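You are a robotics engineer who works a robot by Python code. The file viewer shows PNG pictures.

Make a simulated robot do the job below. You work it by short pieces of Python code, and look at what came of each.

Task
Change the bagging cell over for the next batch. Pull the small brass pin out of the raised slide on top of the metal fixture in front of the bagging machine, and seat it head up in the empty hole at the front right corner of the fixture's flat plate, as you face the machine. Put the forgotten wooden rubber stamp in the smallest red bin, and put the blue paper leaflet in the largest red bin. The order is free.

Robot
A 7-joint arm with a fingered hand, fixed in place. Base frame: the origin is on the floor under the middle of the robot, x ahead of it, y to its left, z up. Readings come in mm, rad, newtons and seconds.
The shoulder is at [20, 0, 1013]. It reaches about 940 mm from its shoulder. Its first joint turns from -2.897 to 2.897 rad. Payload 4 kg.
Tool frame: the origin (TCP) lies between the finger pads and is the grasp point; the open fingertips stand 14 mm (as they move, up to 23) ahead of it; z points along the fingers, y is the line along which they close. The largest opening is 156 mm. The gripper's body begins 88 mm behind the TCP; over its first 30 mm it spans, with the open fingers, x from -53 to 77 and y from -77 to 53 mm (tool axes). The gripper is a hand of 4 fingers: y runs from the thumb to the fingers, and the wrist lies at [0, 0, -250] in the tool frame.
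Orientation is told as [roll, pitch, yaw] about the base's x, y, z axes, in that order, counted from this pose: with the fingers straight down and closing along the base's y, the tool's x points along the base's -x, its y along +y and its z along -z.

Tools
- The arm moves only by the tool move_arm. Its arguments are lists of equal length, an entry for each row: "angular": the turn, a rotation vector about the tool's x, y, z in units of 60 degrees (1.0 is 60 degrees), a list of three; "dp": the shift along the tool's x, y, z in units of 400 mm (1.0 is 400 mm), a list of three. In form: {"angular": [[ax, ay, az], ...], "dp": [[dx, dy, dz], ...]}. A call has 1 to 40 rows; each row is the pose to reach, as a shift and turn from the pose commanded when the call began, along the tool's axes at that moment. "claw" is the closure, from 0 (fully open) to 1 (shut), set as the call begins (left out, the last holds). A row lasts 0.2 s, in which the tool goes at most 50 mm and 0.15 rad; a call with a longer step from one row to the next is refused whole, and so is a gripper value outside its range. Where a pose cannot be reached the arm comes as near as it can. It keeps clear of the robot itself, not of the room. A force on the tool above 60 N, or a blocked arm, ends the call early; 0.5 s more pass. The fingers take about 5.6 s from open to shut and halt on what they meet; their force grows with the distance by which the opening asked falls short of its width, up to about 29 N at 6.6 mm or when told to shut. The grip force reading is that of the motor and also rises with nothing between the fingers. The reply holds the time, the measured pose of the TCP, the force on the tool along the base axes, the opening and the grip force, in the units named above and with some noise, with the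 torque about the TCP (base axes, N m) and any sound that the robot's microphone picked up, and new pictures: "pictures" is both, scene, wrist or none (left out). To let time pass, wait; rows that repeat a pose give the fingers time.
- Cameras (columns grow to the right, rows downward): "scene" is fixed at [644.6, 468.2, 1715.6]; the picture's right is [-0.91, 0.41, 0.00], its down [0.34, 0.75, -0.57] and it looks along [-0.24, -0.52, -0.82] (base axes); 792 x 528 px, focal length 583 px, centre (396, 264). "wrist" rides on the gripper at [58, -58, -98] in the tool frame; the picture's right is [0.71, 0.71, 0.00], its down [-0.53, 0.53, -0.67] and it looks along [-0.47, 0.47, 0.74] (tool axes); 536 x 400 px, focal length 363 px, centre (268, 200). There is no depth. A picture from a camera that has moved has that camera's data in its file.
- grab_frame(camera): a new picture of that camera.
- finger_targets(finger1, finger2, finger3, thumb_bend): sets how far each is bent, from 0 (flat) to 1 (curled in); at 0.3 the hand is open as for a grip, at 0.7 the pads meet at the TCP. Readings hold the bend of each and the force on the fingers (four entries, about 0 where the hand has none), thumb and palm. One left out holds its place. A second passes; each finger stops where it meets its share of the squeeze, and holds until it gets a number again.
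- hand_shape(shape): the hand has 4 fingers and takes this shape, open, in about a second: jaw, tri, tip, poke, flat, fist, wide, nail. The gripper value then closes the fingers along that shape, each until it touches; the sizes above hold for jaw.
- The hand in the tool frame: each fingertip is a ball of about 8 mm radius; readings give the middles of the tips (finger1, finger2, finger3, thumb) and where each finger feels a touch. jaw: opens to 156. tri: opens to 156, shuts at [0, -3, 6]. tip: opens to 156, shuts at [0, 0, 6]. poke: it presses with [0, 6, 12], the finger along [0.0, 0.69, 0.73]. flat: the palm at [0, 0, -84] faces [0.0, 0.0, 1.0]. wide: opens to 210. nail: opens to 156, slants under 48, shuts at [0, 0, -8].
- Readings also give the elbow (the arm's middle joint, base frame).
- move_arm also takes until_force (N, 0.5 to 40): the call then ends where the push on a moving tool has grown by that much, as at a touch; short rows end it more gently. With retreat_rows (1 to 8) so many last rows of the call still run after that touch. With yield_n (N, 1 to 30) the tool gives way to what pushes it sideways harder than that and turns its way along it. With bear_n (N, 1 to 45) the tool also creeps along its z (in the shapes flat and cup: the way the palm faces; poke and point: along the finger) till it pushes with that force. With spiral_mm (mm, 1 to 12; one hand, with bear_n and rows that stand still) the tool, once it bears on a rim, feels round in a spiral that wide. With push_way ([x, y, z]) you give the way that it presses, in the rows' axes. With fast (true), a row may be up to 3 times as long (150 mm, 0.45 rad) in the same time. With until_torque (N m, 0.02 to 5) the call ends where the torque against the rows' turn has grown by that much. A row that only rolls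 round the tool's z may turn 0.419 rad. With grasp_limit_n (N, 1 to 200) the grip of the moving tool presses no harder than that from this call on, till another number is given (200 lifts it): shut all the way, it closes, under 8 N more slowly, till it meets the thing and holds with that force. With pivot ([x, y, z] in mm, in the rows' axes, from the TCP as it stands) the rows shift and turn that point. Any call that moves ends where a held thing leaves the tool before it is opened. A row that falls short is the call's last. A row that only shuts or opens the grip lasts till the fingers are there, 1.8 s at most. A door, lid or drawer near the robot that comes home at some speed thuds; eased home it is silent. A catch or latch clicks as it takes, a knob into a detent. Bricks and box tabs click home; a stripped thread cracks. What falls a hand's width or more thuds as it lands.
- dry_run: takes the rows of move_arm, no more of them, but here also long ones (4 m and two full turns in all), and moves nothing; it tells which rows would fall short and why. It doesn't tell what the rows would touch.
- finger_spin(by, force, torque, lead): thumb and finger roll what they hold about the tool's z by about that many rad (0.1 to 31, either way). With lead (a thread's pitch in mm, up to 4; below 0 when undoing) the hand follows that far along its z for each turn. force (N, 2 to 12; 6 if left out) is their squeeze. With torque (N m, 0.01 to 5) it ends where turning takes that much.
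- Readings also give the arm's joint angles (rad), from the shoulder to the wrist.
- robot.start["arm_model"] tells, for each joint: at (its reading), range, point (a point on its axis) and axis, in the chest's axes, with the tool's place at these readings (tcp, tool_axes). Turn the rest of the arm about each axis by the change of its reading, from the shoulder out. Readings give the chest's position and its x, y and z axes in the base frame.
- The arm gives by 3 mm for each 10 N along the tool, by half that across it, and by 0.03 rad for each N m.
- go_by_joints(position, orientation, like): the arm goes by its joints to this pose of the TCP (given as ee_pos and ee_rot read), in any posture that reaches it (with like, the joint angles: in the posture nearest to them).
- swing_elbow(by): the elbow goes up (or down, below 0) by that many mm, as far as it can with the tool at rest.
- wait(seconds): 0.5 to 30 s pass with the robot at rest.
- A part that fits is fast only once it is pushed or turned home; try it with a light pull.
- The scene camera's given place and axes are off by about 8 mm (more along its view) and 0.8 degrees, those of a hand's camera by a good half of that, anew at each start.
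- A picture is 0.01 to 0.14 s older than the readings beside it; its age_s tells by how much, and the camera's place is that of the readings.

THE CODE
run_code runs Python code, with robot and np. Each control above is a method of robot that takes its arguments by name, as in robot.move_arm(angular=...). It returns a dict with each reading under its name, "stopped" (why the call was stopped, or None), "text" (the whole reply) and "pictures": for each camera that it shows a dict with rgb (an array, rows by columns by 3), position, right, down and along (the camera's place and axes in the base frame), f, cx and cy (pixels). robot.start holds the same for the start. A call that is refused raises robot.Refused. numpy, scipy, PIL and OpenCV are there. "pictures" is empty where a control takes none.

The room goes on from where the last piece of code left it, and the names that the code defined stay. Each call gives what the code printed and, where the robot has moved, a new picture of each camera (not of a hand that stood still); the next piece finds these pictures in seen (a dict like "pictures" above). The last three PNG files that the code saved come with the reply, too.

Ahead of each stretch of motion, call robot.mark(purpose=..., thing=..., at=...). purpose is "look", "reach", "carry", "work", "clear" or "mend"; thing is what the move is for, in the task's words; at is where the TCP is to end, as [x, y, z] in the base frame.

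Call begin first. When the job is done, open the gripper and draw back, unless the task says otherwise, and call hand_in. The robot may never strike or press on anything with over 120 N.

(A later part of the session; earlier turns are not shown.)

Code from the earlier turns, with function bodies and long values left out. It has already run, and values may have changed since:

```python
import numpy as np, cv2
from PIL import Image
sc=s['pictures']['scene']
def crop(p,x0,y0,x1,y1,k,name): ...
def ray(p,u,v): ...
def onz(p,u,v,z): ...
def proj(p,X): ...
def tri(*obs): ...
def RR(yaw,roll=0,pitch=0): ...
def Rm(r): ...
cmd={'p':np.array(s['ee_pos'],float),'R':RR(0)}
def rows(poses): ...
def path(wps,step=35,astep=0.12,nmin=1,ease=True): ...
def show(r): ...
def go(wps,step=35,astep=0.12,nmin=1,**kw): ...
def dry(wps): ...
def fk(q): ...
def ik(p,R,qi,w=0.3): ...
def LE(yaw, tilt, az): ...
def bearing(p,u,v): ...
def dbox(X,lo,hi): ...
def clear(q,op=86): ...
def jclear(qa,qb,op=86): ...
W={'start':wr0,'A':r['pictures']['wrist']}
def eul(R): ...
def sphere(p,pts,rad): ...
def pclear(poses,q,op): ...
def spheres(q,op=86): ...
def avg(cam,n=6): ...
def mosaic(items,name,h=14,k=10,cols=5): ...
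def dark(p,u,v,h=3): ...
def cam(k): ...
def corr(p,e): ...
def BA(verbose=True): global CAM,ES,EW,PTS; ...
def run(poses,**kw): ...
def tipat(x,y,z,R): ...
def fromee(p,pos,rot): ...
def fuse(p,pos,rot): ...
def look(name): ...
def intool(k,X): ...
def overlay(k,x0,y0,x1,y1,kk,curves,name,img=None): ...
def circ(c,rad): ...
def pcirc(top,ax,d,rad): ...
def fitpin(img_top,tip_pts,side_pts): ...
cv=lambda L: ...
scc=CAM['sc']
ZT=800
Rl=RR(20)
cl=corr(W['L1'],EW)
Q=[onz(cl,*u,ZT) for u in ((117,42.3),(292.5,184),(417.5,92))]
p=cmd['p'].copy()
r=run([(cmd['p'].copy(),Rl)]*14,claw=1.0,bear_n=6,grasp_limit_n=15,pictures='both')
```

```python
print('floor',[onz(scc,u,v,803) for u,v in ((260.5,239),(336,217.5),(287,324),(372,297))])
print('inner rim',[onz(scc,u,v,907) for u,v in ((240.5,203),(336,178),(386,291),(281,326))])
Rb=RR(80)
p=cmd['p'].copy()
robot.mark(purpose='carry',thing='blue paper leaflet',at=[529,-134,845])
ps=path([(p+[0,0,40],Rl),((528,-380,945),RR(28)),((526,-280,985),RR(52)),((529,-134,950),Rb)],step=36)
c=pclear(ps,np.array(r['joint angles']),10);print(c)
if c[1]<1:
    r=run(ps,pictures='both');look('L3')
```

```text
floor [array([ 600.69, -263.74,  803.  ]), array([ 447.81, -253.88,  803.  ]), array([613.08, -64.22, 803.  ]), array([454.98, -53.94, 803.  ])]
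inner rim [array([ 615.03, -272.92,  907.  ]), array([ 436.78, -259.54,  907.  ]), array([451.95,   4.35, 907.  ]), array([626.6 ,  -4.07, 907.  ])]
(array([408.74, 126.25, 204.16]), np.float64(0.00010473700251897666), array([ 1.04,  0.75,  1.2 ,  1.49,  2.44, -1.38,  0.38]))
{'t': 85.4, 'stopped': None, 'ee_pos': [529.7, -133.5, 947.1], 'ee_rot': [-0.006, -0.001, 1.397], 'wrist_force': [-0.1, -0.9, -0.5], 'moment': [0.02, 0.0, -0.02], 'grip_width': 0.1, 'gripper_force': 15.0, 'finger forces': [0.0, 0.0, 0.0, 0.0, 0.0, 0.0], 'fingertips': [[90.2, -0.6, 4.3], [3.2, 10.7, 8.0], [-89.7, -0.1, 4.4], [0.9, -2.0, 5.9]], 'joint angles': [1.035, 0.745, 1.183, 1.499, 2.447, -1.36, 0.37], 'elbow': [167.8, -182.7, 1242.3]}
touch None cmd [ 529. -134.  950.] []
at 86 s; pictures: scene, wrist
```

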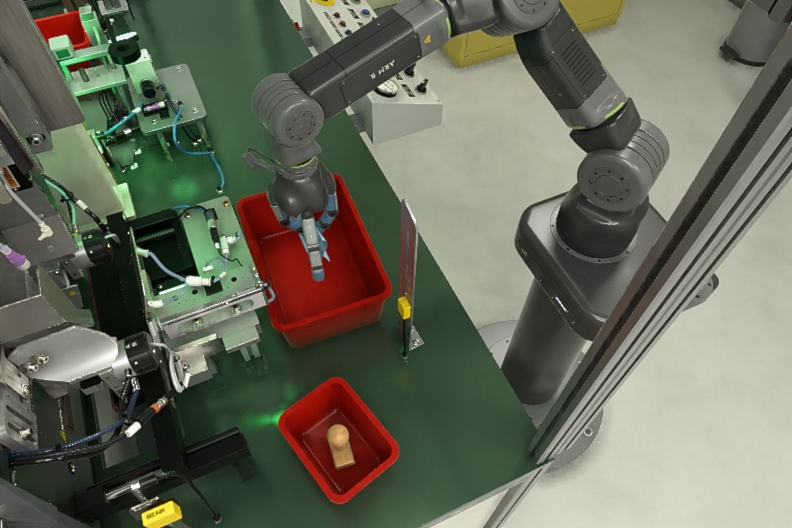

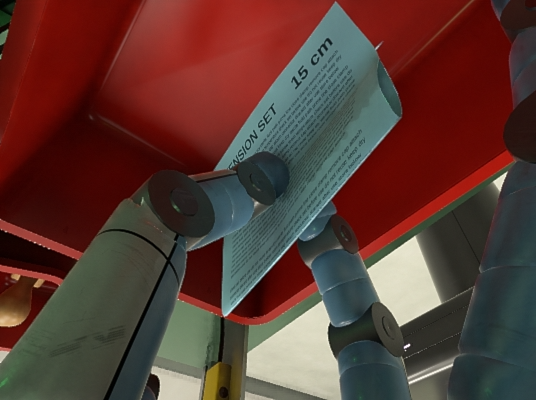

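```python
ps=path([((529,-135,848),Rb)],step=25)
print(pclear(ps,np.array(r['joint angles']),10))
r=run(ps,pictures='wrist');crop(r['pictures']['wrist'],0,0,536,400,1,'w.png')
if not r['stopped']:
    robot.mark(purpose='clear',thing='blue paper leaflet',at=[515,-150,1020])
    r=robot.finger_targets(finger2=0.53,thumb_bend=0.53);print(r['text'])
```

```text
(array([408.8 , 123.48, 204.2 ]), np.float64(2.753522260766553e-05), array([ 1.  ,  0.85,  1.08,  1.61,  2.34, -1.18,  0.44]))
{'t': 90.4, 'stopped': None, 'ee_pos': [529.2, -135.6, 845.1], 'ee_rot': [-0.005, -0.001, 1.395], 'wrist_force': [1.1, -0.7, 0.4], 'moment': [-0.01, -0.04, -0.02], 'grip_width': 0.1, 'gripper_force': 15.6, 'finger forces': [0.1, 0.1, 0.1, 0.0, 0.1, 0.0], 'fingertips': [[90.2, -0.6, 4.3], [5.3, 12.0, 7.1], [-89.7, -0.1, 4.4], [-0.2, -1.1, 6.4]], 'joint angles': [0.995, 0.855, 1.066, 1.607, 2.342, -1.168, 0.433], 'elbow': [186.9, -195.3, 1213.2]}
touch None cmd [ 529. -135.  848.] []
t: 91.9
ee_pos: [529.2, -135.6, 845.0]
ee_rot: [-0.005, -0.001, 1.395]
wrist_force: [0.8, 1.0, -1.0]
mean force: [0.23, 0.16, -0.11]
moment: [-0.04, 0.02, 0.01]
grip_width: 77.6
gripper_force: 0.1
shape: fingers
bend: [0.27, 0.62, 0.27, 0.6]
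finger forces: [0.0, 0.0, 0.1, 0.0, 0.0, 0.0]
fingertips: [[90.2, -0.6, 4.3], [0.4, 23.7, 4.8], [-89.7, -0.1, 4.4], [0.5, -23.7, 5.3]]
joint angles: [0.995, 0.855, 1.066, 1.607, 2.342, -1.168, 0.433]
elbow: [186.9, -195.3, 1213.2]
chest position: [-0.3, 0.5, 1012.4]
chest axes: [[1.0, 0.0, 0.0], [0.0, 1.0, 0.0], [0.0, 0.0, 1.0]]
at 92 s; pictures: scene, wrist, w.png
```

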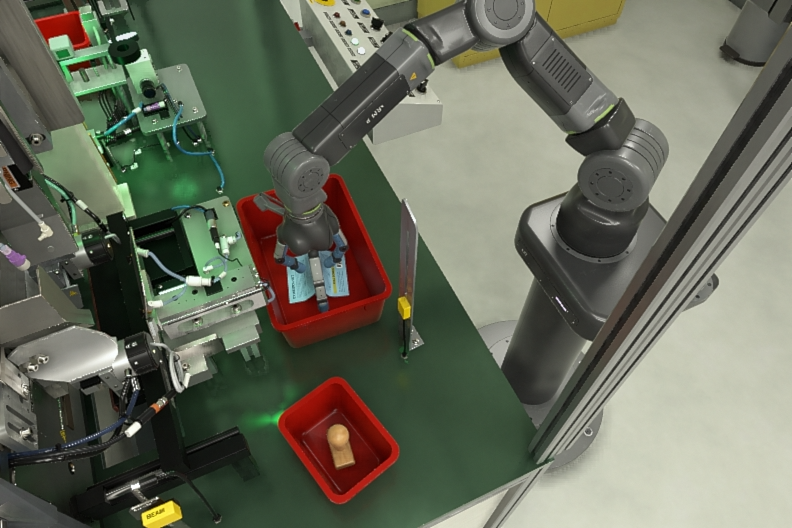

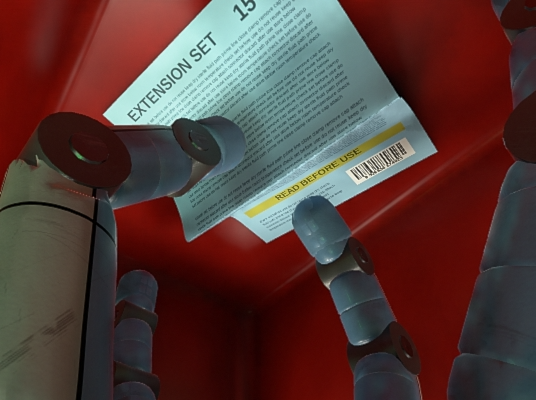

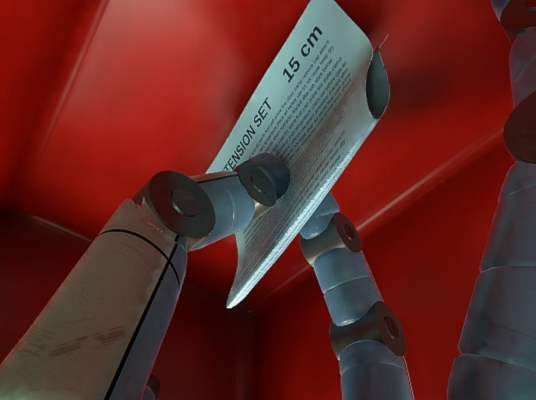

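```python
robot.mark(purpose='clear',thing='blue paper leaflet',at=[480,-175,1060])
r=run([(np.array([529,-135,z*1.]),Rb) for z in (856,876,904,935)])
ps=path([((518,-143,1000),Rb),((480,-175,1060),Rb)],step=30,nmin=12)
print(pclear(ps,np.array(r['joint angles']),86))
r=run(ps,claw=0.0,pictures='both')
```

```text
{'t': 93.4, 'stopped': None, 'ee_pos': [528.6, -133.9, 932.0], 'ee_rot': [-0.006, -0.001, 1.395], 'wrist_force': [-0.4, -0.2, -0.5], 'moment': [0.0, -0.02, 0.0], 'grip_width': 83.7, 'gripper_force': 0.0, 'finger forces': [0.0, 0.1, 0.1, 0.0, 0.0, 0.0], 'fingertips': [[90.2, -0.6, 4.3], [-0.1, 41.2, 6.1], [-89.7, -0.1, 4.4], [-0.3, -40.9, 5.3]], 'joint angles': [1.037, 0.764, 1.176, 1.518, 2.428, -1.335, 0.382], 'elbow': [170.8, -185.8, 1239.3]}
touch None cmd [ 529. -135.  935.] []
(array([389.45, 112.06, 192.5 ]), np.float64(2.923492332239419e-05), array([ 1.24,  0.59,  1.33,  1.41,  2.57, -1.57,  0.21]))
{'t': 96.2, 'stopped': None, 'ee_pos': [480.6, -175.7, 1057.0], 'ee_rot': [-0.006, -0.001, 1.397], 'wrist_force': [0.4, -0.5, -0.3], 'moment': [0.0, 0.01, -0.02], 'grip_width': 156.1, 'gripper_force': 0.0, 'finger forces': [0.0, 0.0, 0.0, 0.0, 0.0, 0.0], 'fingertips': [[113.3, -0.2, -10.7], [0.4, 86.1, 6.4], [-115.1, 0.4, -10.8], [-0.1, -85.9, 6.3]], 'joint angles': [1.246, 0.592, 1.321, 1.414, 2.573, -1.559, 0.206], 'elbow': [113.3, -167.3, 1278.6]}
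touch None cmd [ 480. -175. 1060.] []
at 96 s; pictures: scene, wrist
```

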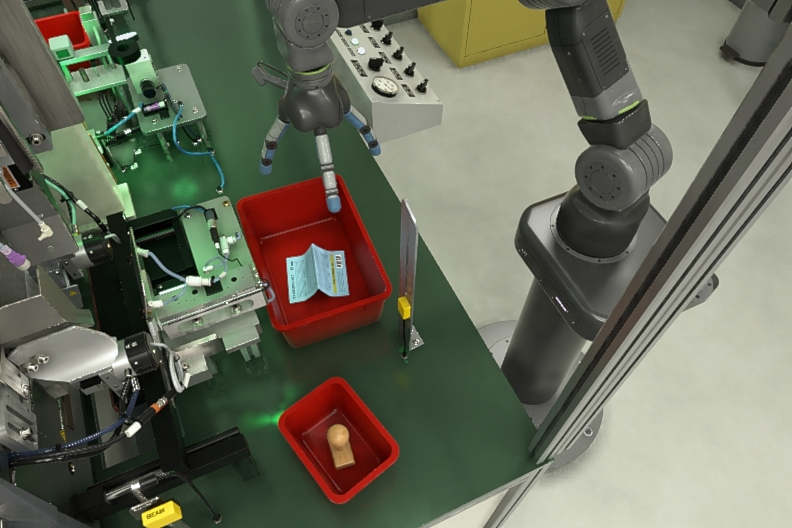

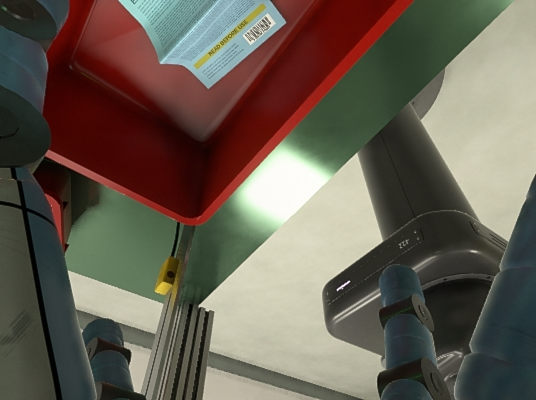

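```python
F=avg('scene')
crop(F,150,160,420,520,3,'s.png');crop(F,200,185,275,300,9,'s2.png')
d=np.abs(cv2.GaussianBlur(F['rgb'],(0,0),1).astype(int)-cv2.GaussianBlur(sc['rgb'],(0,0),1)).max(2)
Image.fromarray(np.clip(d*4,0,255).astype(np.uint8)).save('d.png')
```

```text
at 96 s; pictures: s.png, s2.png, d.png
```

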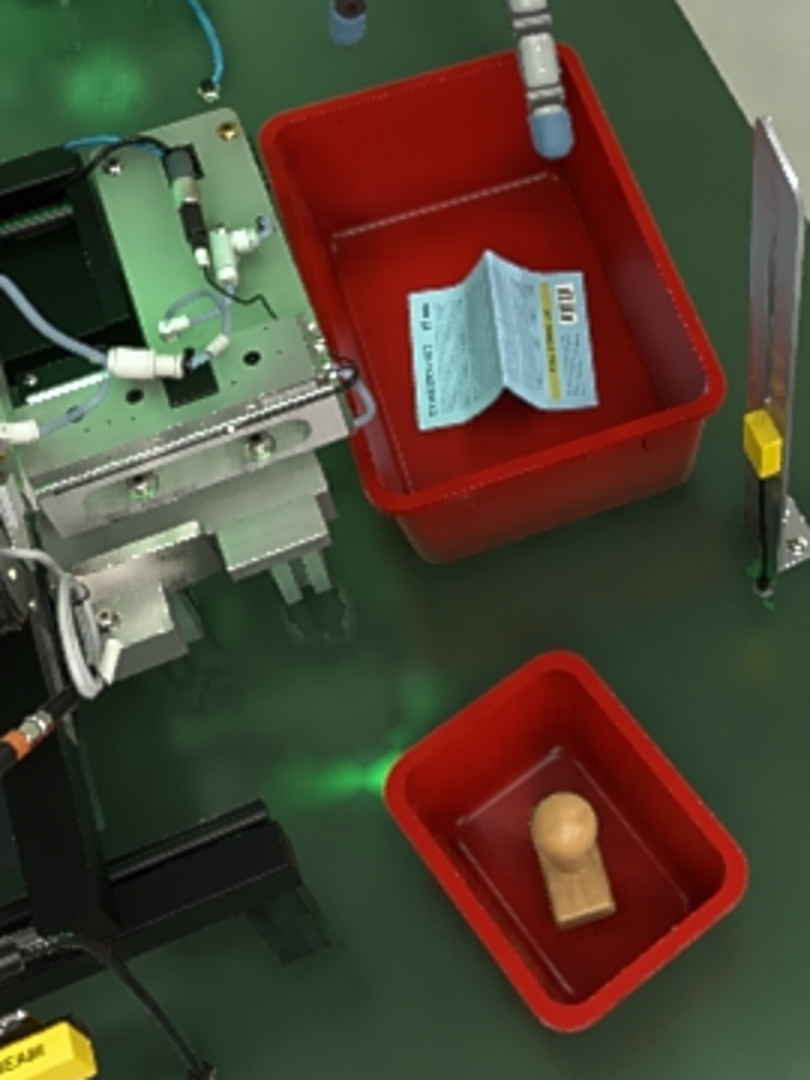

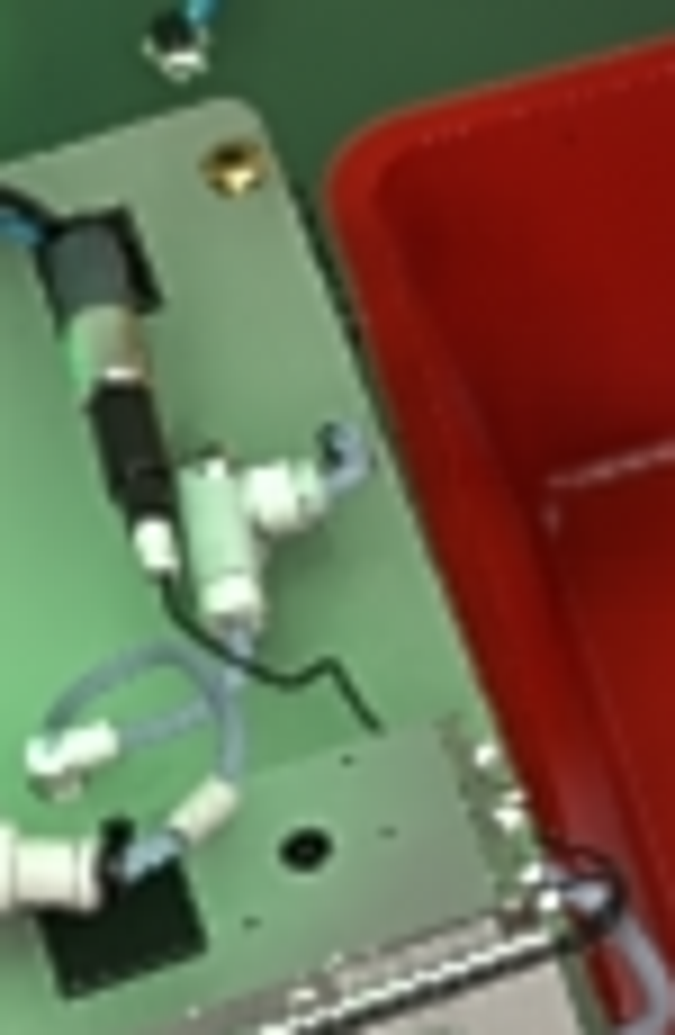

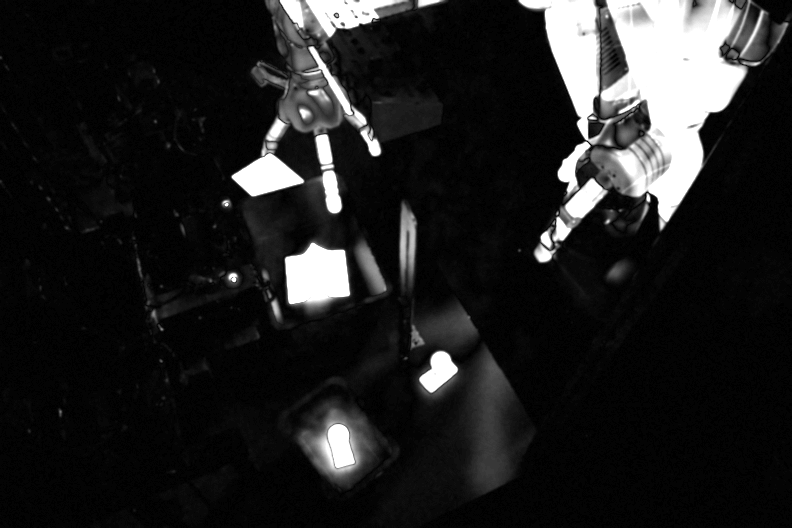

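Request:
hand_in()

```text
Handed in.
```

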